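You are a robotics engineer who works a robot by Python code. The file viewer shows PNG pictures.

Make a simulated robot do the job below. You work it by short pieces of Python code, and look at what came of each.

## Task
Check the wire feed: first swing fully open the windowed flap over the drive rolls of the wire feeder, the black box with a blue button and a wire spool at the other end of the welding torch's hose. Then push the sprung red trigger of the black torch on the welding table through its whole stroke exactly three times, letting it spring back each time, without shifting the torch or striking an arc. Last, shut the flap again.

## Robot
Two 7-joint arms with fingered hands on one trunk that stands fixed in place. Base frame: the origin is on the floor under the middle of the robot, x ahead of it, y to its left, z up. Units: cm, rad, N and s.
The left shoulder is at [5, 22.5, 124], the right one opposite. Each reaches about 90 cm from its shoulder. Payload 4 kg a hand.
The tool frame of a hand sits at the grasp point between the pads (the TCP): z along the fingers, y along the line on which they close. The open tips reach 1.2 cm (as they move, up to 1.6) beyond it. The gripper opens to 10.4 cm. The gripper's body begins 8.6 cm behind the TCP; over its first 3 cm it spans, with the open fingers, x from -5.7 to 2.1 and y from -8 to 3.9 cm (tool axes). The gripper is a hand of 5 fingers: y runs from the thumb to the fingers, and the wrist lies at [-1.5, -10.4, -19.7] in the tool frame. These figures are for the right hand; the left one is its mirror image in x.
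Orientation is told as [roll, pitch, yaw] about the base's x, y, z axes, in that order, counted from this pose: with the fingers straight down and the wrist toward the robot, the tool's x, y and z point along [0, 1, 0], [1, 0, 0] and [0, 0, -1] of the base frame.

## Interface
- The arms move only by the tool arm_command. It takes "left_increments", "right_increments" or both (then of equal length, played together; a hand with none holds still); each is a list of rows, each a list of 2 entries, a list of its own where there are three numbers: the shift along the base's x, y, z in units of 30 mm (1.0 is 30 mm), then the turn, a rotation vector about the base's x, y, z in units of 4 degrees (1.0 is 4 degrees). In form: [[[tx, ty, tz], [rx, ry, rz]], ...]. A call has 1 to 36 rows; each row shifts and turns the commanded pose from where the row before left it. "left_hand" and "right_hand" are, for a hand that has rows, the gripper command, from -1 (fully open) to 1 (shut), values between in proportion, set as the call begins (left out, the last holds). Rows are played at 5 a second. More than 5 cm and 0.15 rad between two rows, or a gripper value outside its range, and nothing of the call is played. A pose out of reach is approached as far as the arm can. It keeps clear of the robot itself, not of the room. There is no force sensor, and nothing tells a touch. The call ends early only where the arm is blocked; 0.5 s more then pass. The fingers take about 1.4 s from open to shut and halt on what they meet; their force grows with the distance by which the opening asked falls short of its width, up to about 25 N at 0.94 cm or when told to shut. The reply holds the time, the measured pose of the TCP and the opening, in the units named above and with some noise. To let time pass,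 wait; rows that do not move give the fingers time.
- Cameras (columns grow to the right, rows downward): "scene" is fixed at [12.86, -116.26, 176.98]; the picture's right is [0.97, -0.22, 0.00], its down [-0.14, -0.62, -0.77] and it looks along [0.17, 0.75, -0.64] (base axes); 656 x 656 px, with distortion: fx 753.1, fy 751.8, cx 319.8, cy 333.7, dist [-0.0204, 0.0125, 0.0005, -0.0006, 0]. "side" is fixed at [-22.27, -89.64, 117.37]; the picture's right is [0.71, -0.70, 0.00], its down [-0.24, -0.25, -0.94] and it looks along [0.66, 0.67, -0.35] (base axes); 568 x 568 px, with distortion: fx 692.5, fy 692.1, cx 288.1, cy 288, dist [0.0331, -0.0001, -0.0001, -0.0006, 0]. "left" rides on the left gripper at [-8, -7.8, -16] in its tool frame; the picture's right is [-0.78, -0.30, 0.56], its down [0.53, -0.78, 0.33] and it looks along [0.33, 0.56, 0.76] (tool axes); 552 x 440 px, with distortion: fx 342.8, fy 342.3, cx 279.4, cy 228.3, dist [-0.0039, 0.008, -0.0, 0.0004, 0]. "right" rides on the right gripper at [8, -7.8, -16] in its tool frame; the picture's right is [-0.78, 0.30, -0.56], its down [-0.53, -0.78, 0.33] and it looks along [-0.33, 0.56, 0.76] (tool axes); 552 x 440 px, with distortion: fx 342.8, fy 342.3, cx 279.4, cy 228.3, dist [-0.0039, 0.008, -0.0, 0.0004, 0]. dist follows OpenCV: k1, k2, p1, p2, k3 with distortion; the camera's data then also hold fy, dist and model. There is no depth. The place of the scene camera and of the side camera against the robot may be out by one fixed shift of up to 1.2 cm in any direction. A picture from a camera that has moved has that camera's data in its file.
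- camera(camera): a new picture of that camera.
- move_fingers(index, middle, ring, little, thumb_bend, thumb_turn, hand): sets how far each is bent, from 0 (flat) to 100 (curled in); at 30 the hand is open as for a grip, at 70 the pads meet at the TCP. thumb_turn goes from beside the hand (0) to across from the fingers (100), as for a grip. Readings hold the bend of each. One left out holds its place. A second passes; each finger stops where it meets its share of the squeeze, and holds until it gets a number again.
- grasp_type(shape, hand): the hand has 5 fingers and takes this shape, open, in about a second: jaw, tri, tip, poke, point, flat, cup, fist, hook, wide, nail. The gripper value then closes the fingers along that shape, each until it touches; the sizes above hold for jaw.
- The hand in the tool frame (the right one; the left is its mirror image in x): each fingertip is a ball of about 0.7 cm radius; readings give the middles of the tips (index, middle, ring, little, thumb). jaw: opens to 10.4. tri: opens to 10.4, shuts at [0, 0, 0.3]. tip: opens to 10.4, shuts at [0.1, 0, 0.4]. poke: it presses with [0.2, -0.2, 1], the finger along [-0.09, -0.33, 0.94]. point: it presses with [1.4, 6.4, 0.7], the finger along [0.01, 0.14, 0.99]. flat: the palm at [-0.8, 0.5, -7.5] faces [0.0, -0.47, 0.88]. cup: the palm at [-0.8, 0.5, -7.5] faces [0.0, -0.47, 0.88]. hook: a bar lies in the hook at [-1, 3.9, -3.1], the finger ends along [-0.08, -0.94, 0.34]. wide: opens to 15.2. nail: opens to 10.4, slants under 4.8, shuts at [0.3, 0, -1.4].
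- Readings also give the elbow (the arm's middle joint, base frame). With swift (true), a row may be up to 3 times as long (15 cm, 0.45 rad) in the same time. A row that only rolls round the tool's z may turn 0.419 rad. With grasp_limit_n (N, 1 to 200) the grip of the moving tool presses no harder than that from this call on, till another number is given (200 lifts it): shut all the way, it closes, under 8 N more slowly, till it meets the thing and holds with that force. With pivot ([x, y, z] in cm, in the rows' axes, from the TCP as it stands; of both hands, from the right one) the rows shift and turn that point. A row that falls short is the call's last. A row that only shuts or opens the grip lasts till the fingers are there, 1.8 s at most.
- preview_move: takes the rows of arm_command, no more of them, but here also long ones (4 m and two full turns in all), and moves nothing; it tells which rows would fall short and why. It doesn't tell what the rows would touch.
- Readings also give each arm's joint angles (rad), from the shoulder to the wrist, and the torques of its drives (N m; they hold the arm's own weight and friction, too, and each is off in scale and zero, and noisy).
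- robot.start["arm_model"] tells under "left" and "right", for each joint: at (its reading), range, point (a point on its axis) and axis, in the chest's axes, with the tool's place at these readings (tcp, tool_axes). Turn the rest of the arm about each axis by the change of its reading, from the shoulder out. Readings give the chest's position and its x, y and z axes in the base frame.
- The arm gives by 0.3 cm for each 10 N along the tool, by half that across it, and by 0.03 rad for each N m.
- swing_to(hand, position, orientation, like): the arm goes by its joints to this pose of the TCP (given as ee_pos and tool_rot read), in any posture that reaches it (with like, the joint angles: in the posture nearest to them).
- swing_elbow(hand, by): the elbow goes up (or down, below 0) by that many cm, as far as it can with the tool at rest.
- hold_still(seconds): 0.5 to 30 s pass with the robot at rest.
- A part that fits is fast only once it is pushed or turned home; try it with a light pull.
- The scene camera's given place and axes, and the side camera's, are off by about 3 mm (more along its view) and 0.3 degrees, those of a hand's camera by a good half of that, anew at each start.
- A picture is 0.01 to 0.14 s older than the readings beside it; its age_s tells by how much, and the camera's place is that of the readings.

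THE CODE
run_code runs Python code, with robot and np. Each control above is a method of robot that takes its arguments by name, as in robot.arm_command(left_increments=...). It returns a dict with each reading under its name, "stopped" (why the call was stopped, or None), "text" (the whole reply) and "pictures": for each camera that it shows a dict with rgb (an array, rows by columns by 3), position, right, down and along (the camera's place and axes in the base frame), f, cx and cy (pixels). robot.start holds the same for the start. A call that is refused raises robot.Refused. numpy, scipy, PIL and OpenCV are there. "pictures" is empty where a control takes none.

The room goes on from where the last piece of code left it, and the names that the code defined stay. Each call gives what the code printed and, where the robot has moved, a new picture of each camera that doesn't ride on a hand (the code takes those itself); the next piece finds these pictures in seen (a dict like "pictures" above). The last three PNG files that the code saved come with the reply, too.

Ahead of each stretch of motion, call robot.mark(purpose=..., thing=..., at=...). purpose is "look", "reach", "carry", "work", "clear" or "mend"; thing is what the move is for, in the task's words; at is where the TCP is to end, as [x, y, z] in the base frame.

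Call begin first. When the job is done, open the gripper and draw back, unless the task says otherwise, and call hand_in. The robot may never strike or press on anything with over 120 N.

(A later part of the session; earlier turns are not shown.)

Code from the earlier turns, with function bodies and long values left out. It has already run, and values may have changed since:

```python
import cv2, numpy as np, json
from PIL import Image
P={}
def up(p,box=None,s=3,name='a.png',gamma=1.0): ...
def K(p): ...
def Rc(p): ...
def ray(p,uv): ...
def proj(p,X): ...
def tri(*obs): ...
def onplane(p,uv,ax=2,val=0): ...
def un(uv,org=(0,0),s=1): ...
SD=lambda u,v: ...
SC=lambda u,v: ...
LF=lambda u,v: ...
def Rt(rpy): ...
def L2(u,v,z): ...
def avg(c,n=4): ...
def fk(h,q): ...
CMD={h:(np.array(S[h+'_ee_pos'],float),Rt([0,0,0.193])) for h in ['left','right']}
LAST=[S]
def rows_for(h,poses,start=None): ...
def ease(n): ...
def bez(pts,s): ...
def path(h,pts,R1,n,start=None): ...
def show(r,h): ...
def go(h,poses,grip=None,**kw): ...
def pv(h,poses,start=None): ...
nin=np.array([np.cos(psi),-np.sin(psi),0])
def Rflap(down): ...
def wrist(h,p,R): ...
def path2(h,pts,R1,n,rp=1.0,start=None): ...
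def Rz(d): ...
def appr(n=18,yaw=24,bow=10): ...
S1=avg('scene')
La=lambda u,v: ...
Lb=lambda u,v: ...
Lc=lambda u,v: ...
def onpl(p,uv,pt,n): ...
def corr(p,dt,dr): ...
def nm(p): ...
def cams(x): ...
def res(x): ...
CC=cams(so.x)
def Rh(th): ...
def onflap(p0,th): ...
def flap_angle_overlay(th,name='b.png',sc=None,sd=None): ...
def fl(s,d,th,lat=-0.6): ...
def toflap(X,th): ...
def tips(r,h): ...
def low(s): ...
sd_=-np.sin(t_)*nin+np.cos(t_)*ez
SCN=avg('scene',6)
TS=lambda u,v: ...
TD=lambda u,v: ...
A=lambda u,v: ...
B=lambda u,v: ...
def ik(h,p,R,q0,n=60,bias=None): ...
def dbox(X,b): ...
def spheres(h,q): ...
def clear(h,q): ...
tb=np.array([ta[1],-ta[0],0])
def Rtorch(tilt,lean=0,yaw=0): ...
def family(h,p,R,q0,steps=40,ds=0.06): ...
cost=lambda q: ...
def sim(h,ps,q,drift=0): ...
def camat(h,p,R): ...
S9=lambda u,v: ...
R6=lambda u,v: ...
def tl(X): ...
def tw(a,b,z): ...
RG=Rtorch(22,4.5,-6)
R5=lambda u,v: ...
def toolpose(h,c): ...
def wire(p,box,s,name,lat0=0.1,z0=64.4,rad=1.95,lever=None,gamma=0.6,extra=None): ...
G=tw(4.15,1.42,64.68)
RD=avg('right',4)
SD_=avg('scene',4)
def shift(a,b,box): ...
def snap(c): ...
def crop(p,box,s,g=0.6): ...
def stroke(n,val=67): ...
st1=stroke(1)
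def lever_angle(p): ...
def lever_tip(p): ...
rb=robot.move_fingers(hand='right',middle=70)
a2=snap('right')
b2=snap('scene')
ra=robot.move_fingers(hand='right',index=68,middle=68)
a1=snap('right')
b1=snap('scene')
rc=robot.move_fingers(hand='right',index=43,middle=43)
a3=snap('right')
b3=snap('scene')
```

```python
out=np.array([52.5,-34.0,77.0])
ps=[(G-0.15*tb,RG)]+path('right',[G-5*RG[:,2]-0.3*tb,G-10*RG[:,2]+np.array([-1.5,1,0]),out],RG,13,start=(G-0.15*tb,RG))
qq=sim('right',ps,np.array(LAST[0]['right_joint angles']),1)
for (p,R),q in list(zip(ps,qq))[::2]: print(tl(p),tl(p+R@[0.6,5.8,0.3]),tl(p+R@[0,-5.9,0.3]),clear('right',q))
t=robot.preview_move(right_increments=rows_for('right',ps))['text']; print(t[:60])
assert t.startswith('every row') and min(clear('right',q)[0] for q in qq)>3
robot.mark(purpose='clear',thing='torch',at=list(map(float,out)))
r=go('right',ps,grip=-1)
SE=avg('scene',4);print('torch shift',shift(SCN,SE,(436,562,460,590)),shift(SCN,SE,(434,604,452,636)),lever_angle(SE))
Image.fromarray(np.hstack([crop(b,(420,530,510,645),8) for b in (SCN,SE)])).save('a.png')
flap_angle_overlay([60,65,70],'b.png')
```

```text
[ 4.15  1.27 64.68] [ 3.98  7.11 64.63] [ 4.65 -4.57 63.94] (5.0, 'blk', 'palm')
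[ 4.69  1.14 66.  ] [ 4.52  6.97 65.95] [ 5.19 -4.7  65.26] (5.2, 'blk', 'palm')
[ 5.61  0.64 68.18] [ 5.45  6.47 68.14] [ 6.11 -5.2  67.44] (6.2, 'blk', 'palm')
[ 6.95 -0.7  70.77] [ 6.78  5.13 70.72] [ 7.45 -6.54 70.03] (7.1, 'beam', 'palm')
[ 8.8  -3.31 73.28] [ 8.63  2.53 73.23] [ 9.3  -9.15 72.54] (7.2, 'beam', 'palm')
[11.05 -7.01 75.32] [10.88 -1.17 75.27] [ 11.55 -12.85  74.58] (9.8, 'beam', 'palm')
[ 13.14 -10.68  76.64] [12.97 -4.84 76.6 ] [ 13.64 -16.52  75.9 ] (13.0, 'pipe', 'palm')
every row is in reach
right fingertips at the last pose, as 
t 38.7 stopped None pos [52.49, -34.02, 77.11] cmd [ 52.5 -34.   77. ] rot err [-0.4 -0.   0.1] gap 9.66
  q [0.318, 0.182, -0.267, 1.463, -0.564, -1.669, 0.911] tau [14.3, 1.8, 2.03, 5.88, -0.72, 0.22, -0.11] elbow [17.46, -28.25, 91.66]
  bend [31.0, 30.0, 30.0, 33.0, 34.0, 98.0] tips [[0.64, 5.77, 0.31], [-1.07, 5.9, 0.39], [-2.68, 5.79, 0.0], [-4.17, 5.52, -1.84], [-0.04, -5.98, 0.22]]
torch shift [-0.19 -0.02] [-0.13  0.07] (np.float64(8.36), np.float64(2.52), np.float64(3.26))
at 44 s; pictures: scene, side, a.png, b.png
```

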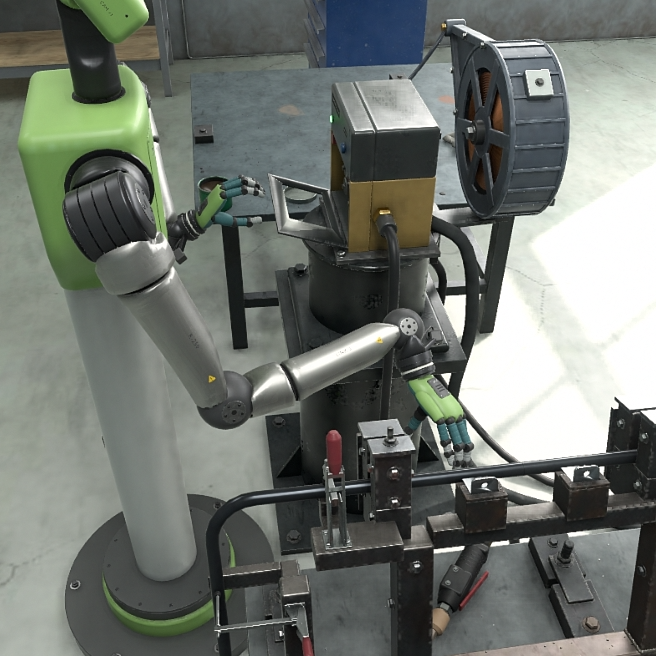

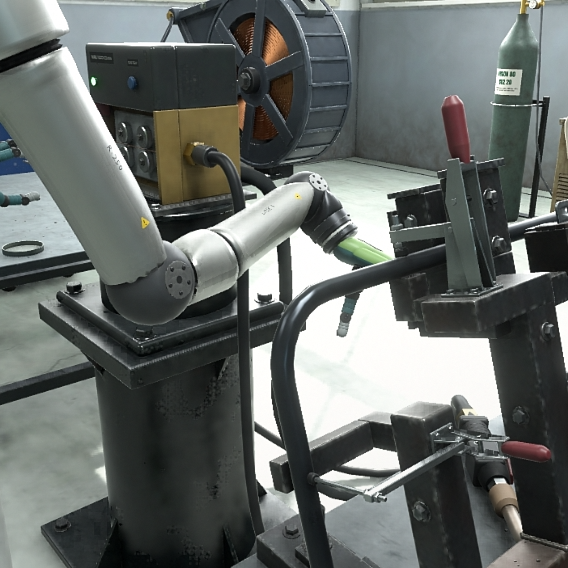

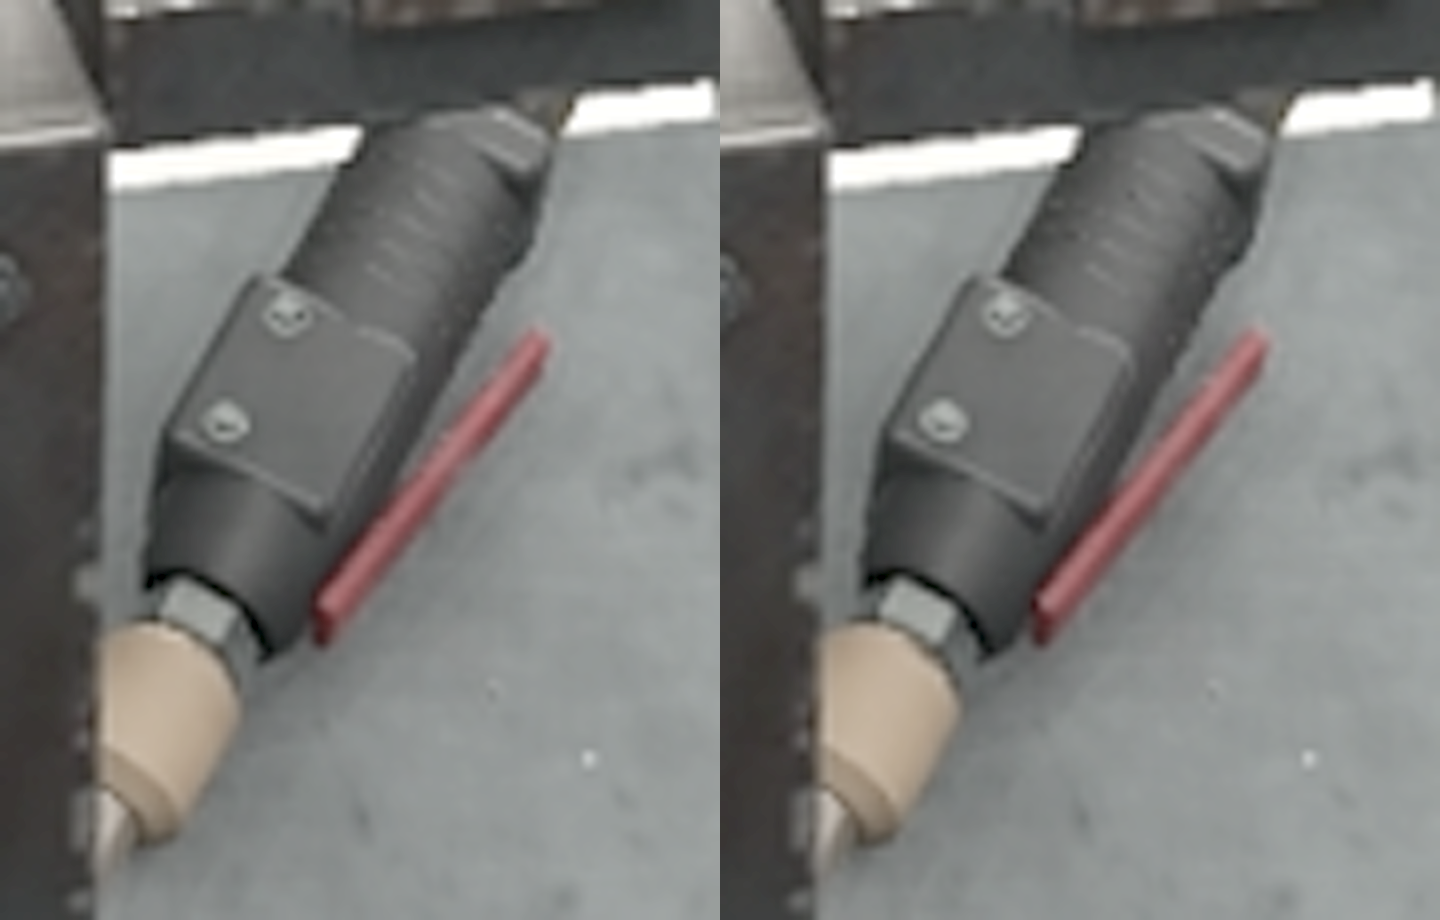

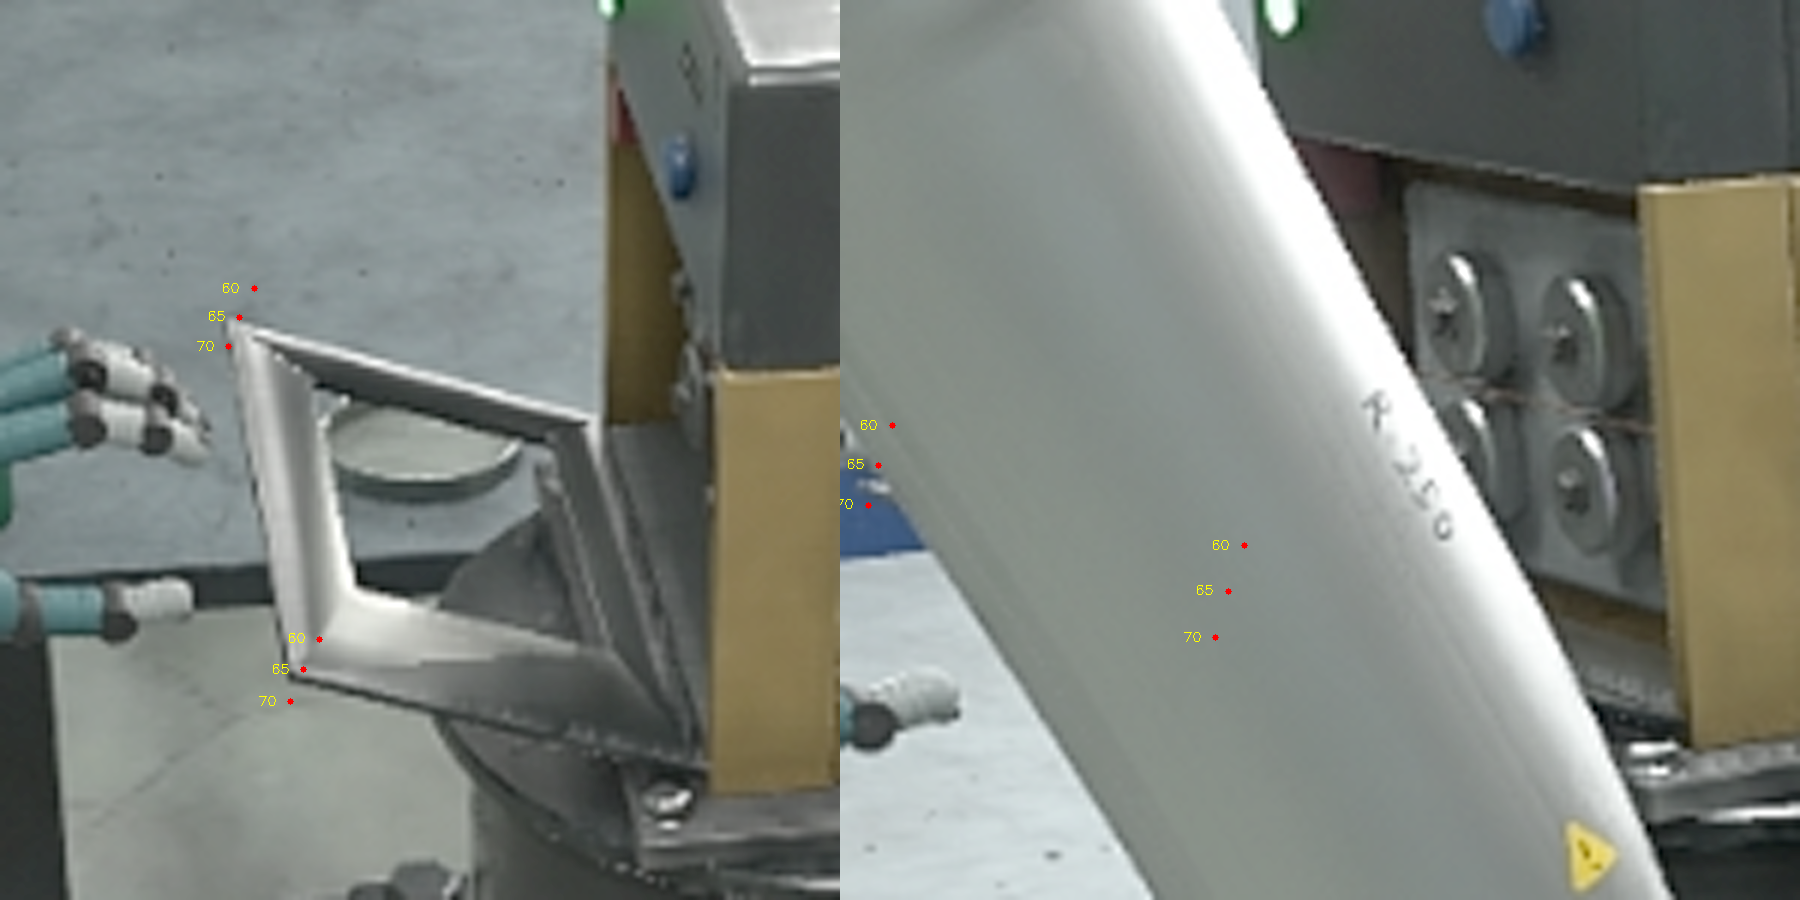

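```python
th_t=np.array([0,-3.44,0.29])
def cl(th,d=2.62):
    f=th/67; R=Rflap(-4+9*f)
    return fl(13.35+0.2*f,d,th,-0.3)-R@th_t,R
p0,R0c=cl(67,3.1)
ps1=path('left',[cl(67,5.2)[0]+0.6*sd_,p0],R0c,6)
ps2=[cl(67*(1-s)+0*s,2.62-0.25*s**4) for s in ease(19)]
ps2=[cl(67,2.7)]+ps2
for p,R in ps1: print(toflap(p+R@th_t,67).round(1),toflap(p+R@[0,3.35,0.45],67).round(1))
print(ps2[-1][0].round(2),toflap(ps2[-1][0]+ps2[-1][1]@[0,3.35,0.45],0).round(1))
t=robot.preview_move(left_increments=rows_for('left',ps1+ps2))['text']; print(t[:200])
assert t.startswith('every row')
robot.mark(purpose='reach',thing='tab of the windowed flap',at=list(map(float,p0)))
r=go('left',ps1)
print(toflap(tips(r,'left')[4],67).round(2))
LF_=avg('left',2);up(LF_,(200,220,420,420),5,'a.png',0.5)
flap_angle_overlay([67],'b.png')
```

```text
[16.4  5.4 -0.5] [18.1 -1.1 -0.5]
[15.6  5.2 -0.5] [17.3 -1.4 -0.5]
[14.8  4.8 -0.4] [16.5 -1.8 -0.4]
[14.1  4.2 -0.3] [16.  -2.4 -0.3]
[13.7  3.5 -0.3] [15.6 -3.  -0.3]
[13.6  3.1 -0.3] [15.5 -3.4 -0.3]
[ 47.13  28.99 104.86] [20.1  2.7 -0.3]
every row is in reach
left fingertips at the last pose, as now bent (base frame): [[47.2, 28.3, 108.2], [47.4, 30.0, 108.2], [47.1, 31.7, 108.2], [46.0, 33.2, 108.4], [47.6, 28.9, 101.5]]
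t 47.6 stopped None pos [36.41, 29.95, 94.06] cmd [36.4  29.93 93.99] rot err [-0.2 -0.  -0. ] gap 5.24
  q [0.291, 1.192, -1.587, 1.946, 1.325, 1.731, -0.735] tau [4.17, 9.81, 3.42, 4.35, -0.84, 0.95, 0.09] elbow [9.28, 54.29, 109.62]
  bend [50.0, 50.0, 50.0, 50.0, 50.0, 100.0] tips [[-0.57, 3.32, 0.45], [1.07, 3.32, 0.44], [2.88, 3.48, -0.06], [4.19, 3.65, -1.23], [-0.01, -3.48, 0.33]]
[13.51  3.06 -0.3 ]
at 51 s; pictures: scene, side, a.png, b.png
```

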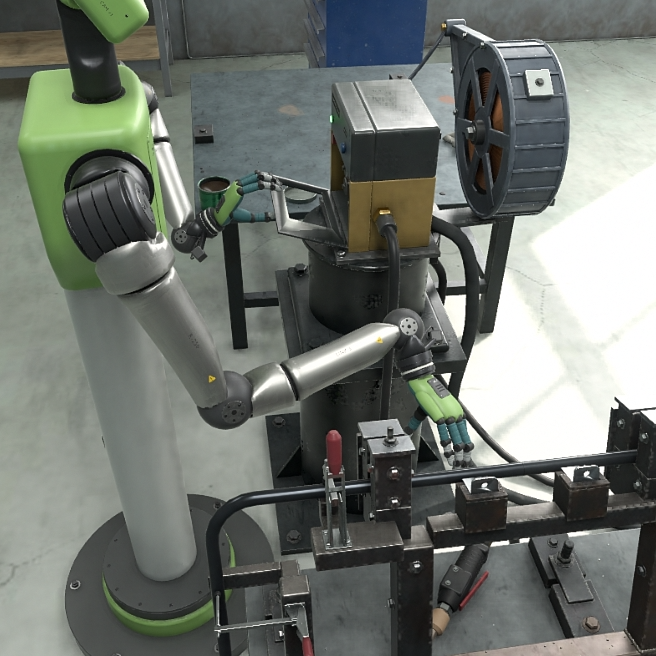

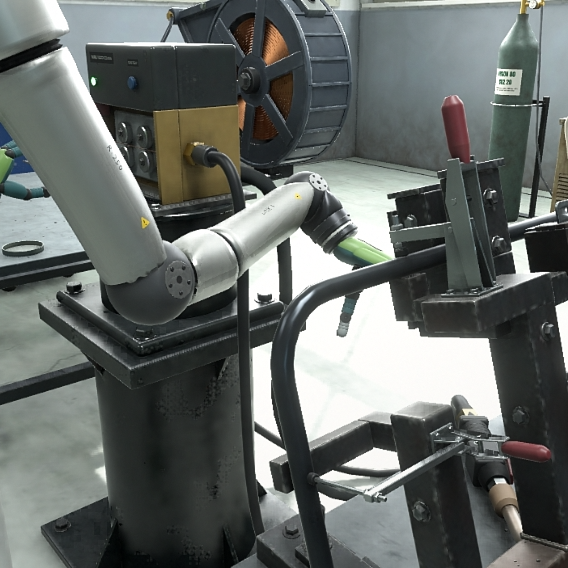

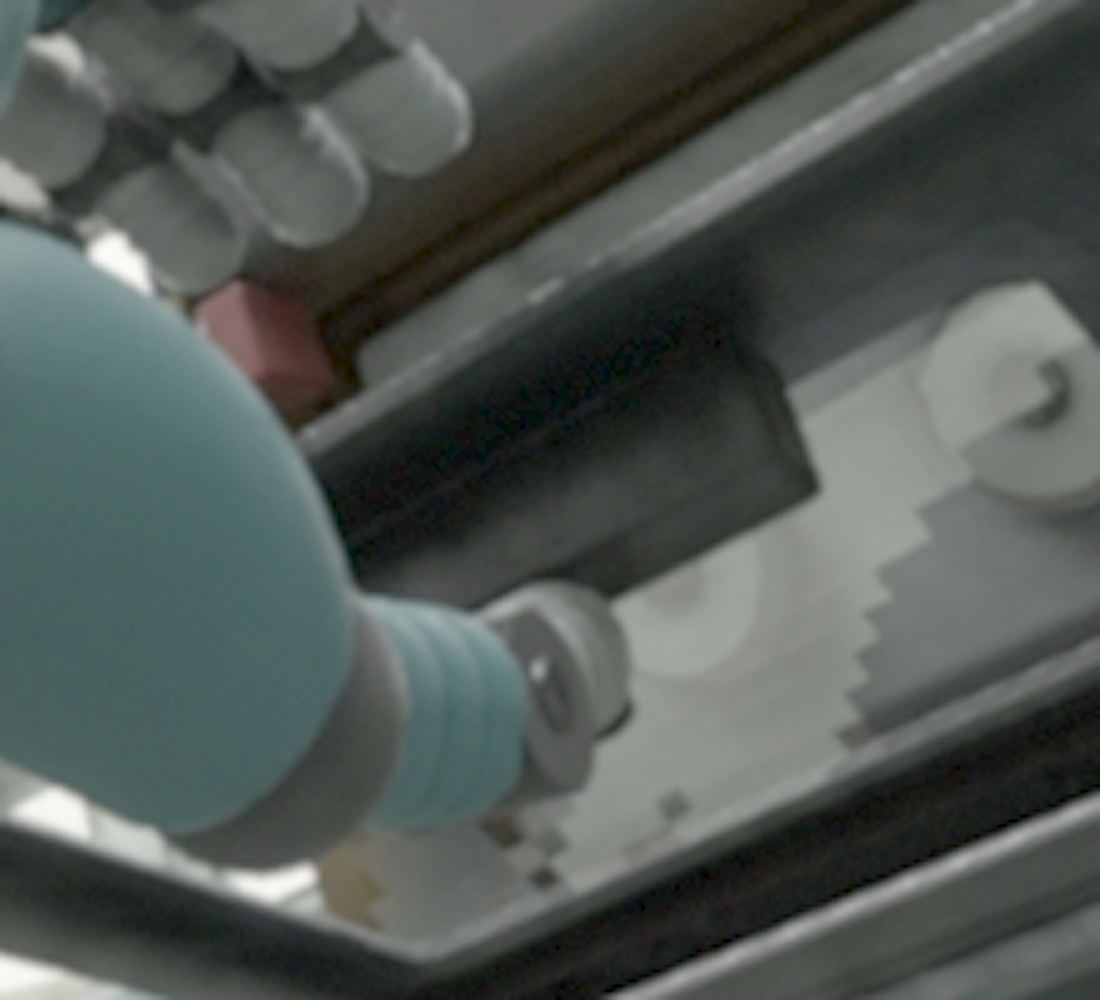

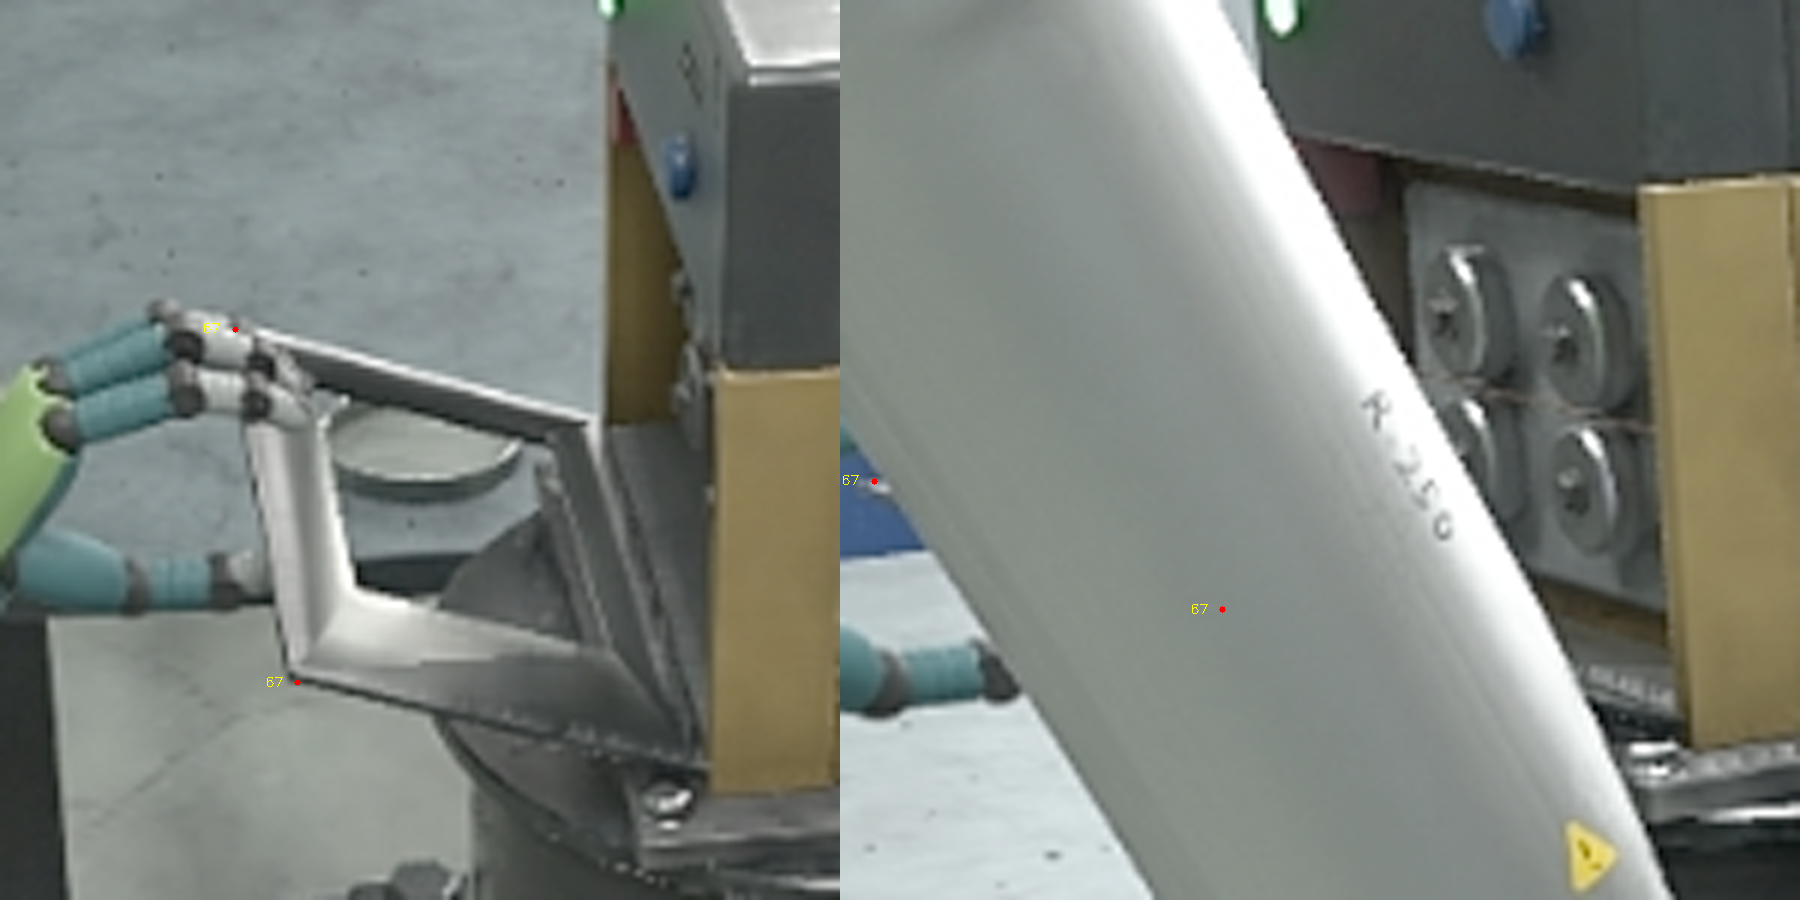

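```python
robot.mark(purpose='work',thing='shut the windowed flap',at=list(map(float,ps2[-1][0])))
r=go('left',ps2[1:])
print(toflap(tips(r,'left')[4],0).round(2))
LG=avg('left',2);up(LG,None,2,'a.png',0.6)
SG=avg('scene',2)
Image.fromarray(np.hstack([crop(b,(290,120,370,270),7,0.7) for b in (S1,SG)])).save('b.png')
print({k:r[k] for k in ['right_finger_gap','right_bend']})
```

```text
t 56.1 stopped None pos [46.92, 28.94, 104.76] cmd [ 47.13  28.99 104.86] rot err [-0.2  0.4 -0.1] gap 5.12
  q [0.524, 1.203, -1.433, 2.014, 1.45, 1.529, -0.745] tau [10.6, 8.38, 7.08, 2.97, -0.23, 0.22, -0.04] elbow [12.4, 54.52, 111.74]
  bend [50.0, 50.0, 50.0, 50.0, 50.0, 100.0] tips [[-0.57, 3.32, 0.45], [1.07, 3.32, 0.44], [2.88, 3.48, -0.06], [4.19, 3.65, -1.23], [0.02, -3.31, 0.28]]
[13.37  2.61 -0.36]
{'right_finger_gap': 9.66, 'right_bend': [31.0, 30.0, 30.0, 33.0, 34.0, 98.0]}
at 59 s; pictures: scene, side, a.png, b.png
```

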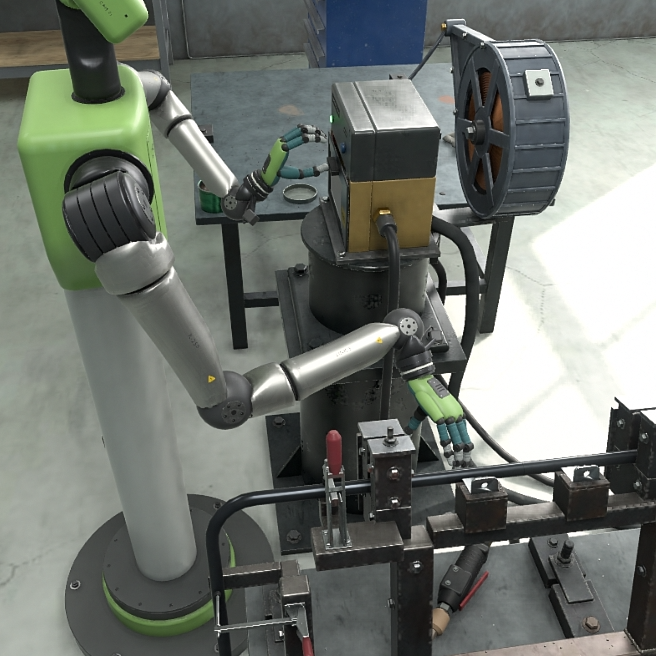

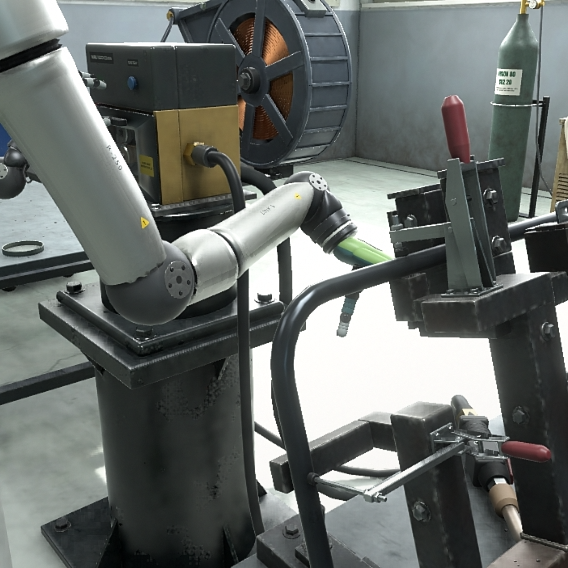

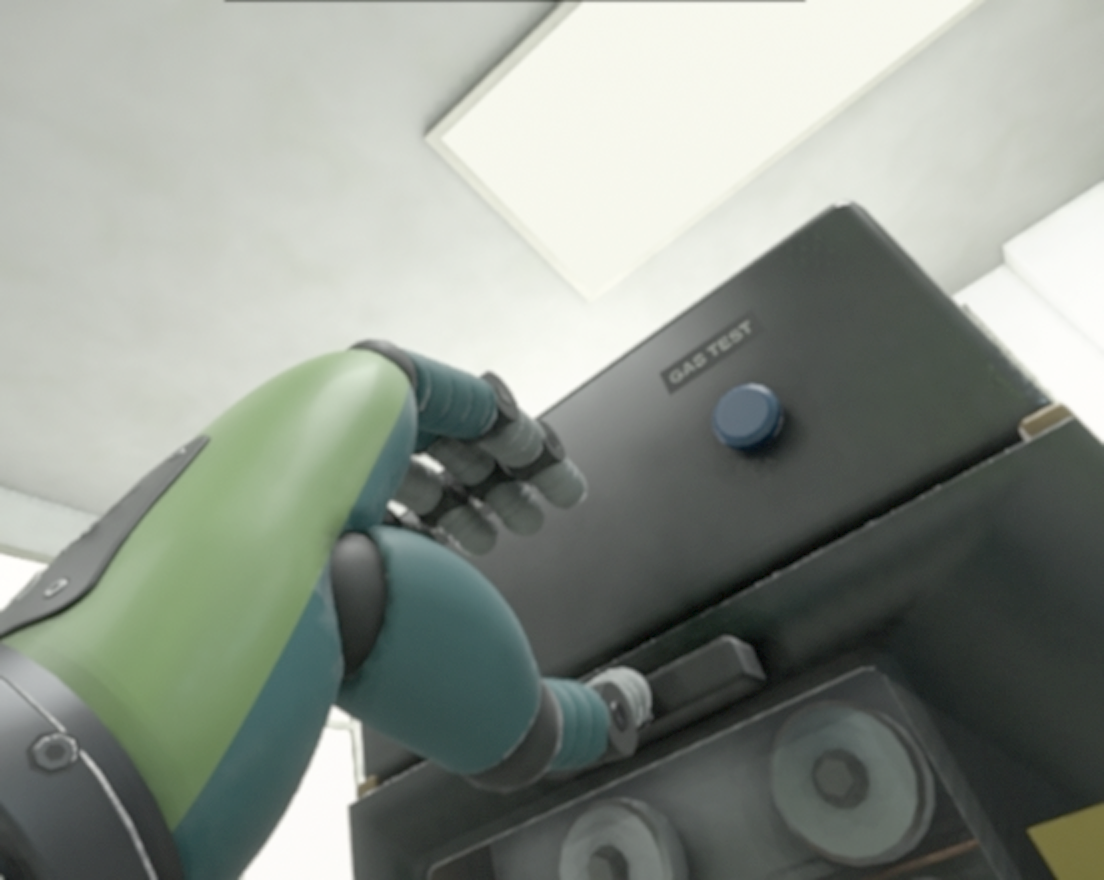

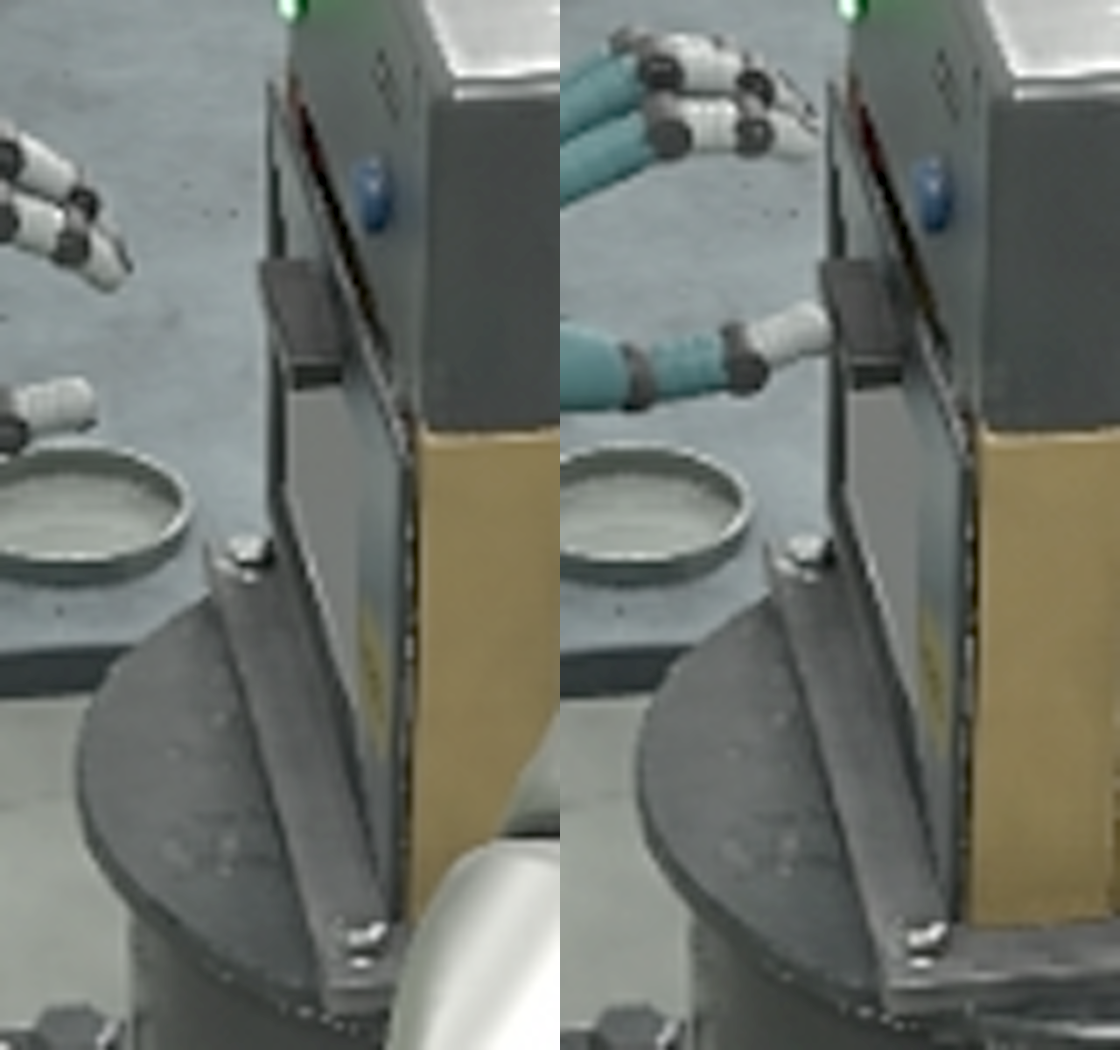

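```python
p,R=CMD['left']
end=p-10.5*nin+np.array([0,0,-1.0])
ps=path('left',[p-3*nin,end],Rflap(2),9)
t=robot.preview_move(left_increments=rows_for('left',ps))['text']; print(t[:60])
assert t.startswith('every row')
robot.mark(purpose='clear',thing='windowed flap',at=list(map(float,end)))
r=go('left',ps,grip=-1)
r=robot.hold_still(seconds=1.0);show(r,'left');show(r,'right')
SH=avg('scene',4);DH=avg('side',3)
print('flap shift px',shift(S1,SH,(325,150,352,200)),'torch',shift(SCN,SH,(436,562,460,590)),lever_angle(SH))
Image.fromarray(np.hstack([crop(b,(290,120,370,270),7,0.7) for b in (S1,SH)])).save('b.png')
d=np.abs(SH['rgb'].astype(float)*P['scene']['rgb'].mean()/SH['rgb'].mean()-robot.start['pictures']['scene']['rgb']).mean(2)
up(np.clip(d*4,0,255).astype(np.uint8),None,1.5,'c.png')
up(avg('left',2),None,2,'a.png',0.6)
```

```text
every row is in reach
left fingertips at the last pose, as n
t 63.6 stopped None pos [36.52, 29.82, 103.82] cmd [ 36.67  29.9  103.86] rot err [0.1 0.1 0.2] gap 10.38
  q [0.328, 1.377, -1.522, 2.227, 1.344, 1.665, -0.82] tau [3.85, 10.53, 3.24, 3.68, -0.94, 0.71, 0.13] elbow [7.97, 56.19, 115.81]
  bend [30.0, 30.0, 30.0, 31.0, 30.0, 97.0] tips [[-0.64, 5.81, 0.38], [1.13, 5.93, 0.42], [2.71, 6.0, 0.04], [4.28, 5.68, -1.81], [0.07, -5.99, 0.12]]
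t 64.9 stopped None pos [36.57, 29.82, 103.82] cmd [ 36.67  29.9  103.86] rot err [0.  0.  0.2] gap 10.38
  q [0.328, 1.375, -1.522, 2.225, 1.344, 1.665, -0.819] tau [4.4, 10.17, 3.4, 3.85, -0.82, 0.7, 0.06] elbow [7.97, 56.19, 115.81]
  bend [30.0, 30.0, 30.0, 31.0, 30.0, 97.0] tips [[-0.64, 5.81, 0.38], [1.13, 5.93, 0.42], [2.71, 6.0, 0.04], [4.28, 5.68, -1.81], [0.07, -5.99, 0.12]]
t 64.9 stopped None pos [52.51, -34.05, 77.08] cmd [ 52.5 -34.   77. ] rot err [-0.2 -0.1  0.1] gap 9.66
  q [0.318, 0.182, -0.265, 1.461, -0.564, -1.669, 0.909] tau [13.96, 1.93, 1.92, 6.21, -0.81, 0.26, -0.06] elbow [17.46, -28.25, 91.66]
  bend [31.0, 30.0, 30.0, 33.0, 34.0, 98.0] tips [[0.64, 5.77, 0.31], [-1.07, 5.9, 0.39], [-2.68, 5.79, 0.0], [-4.17, 5.52, -1.84], [-0.04, -5.98, 0.22]]
flap shift px [-0.04 -0.03] torch [-0.21 -0.03] (np.float64(8.32), np.float64(2.53), np.float64(3.26))
at 72 s; pictures: scene, side, b.png, c.png, a.png
```

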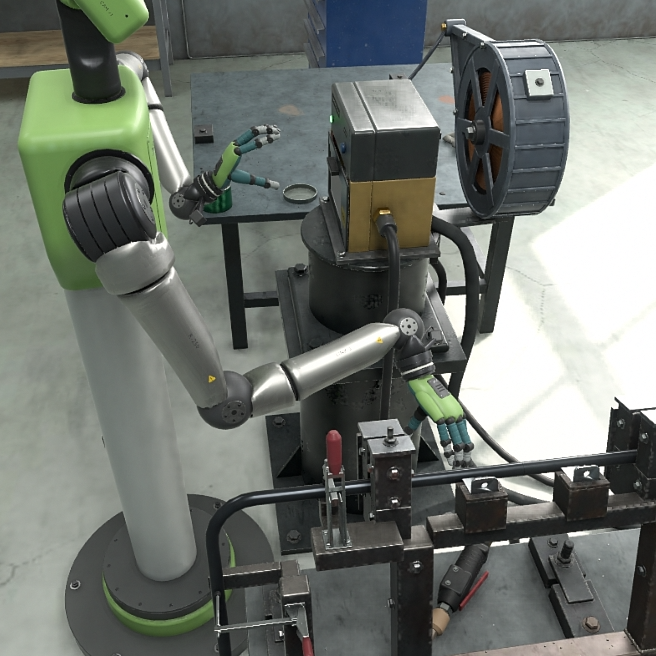

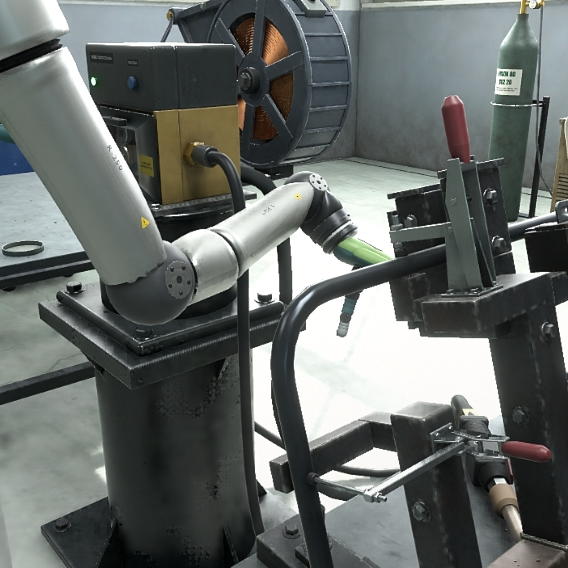

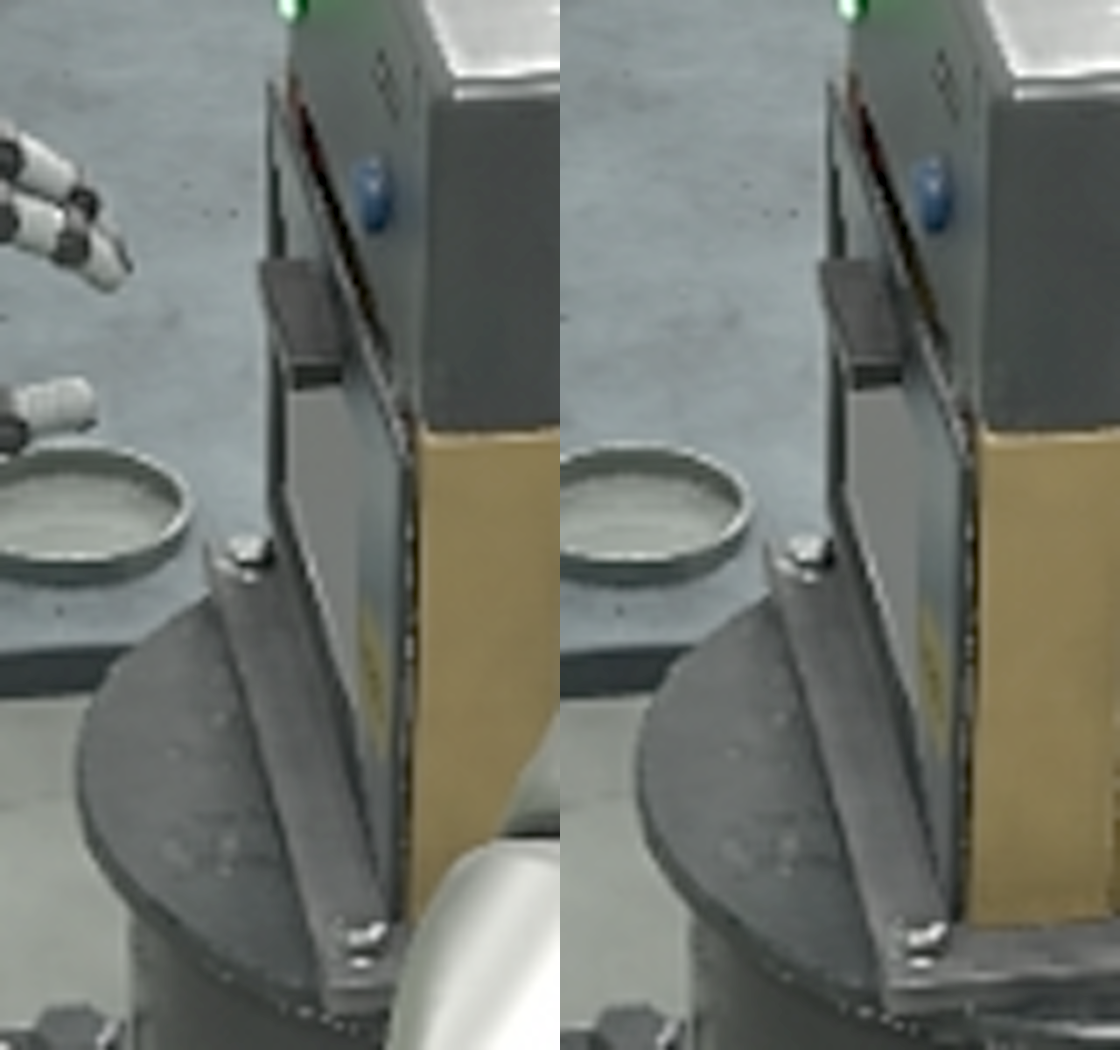

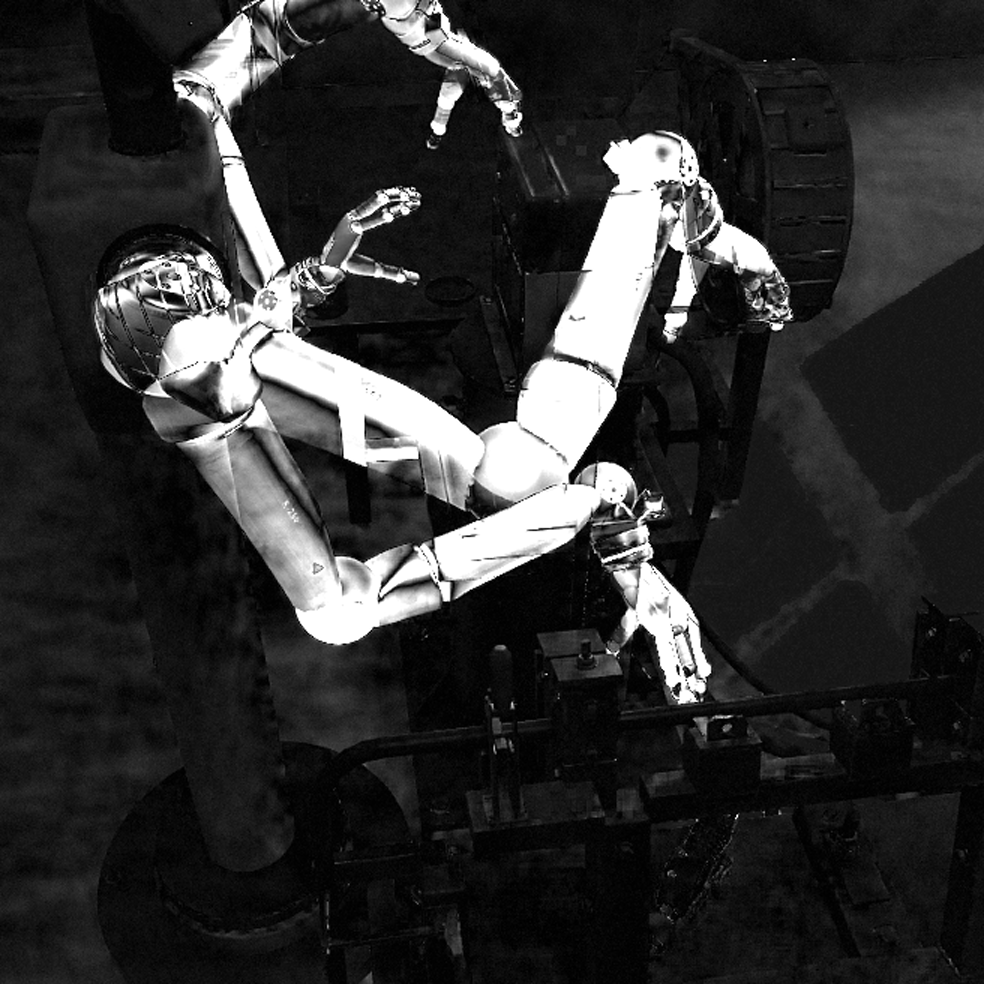

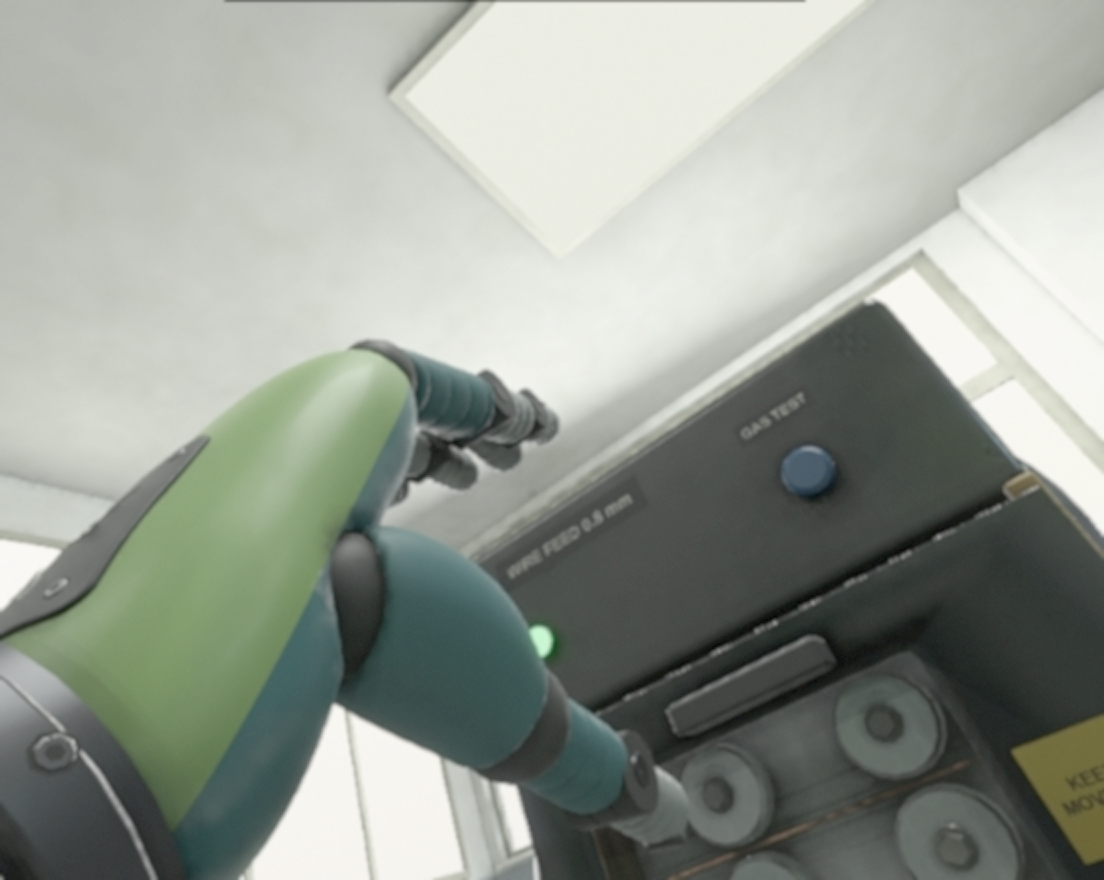

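Request:
hand_in()

```text
Handed in.
```

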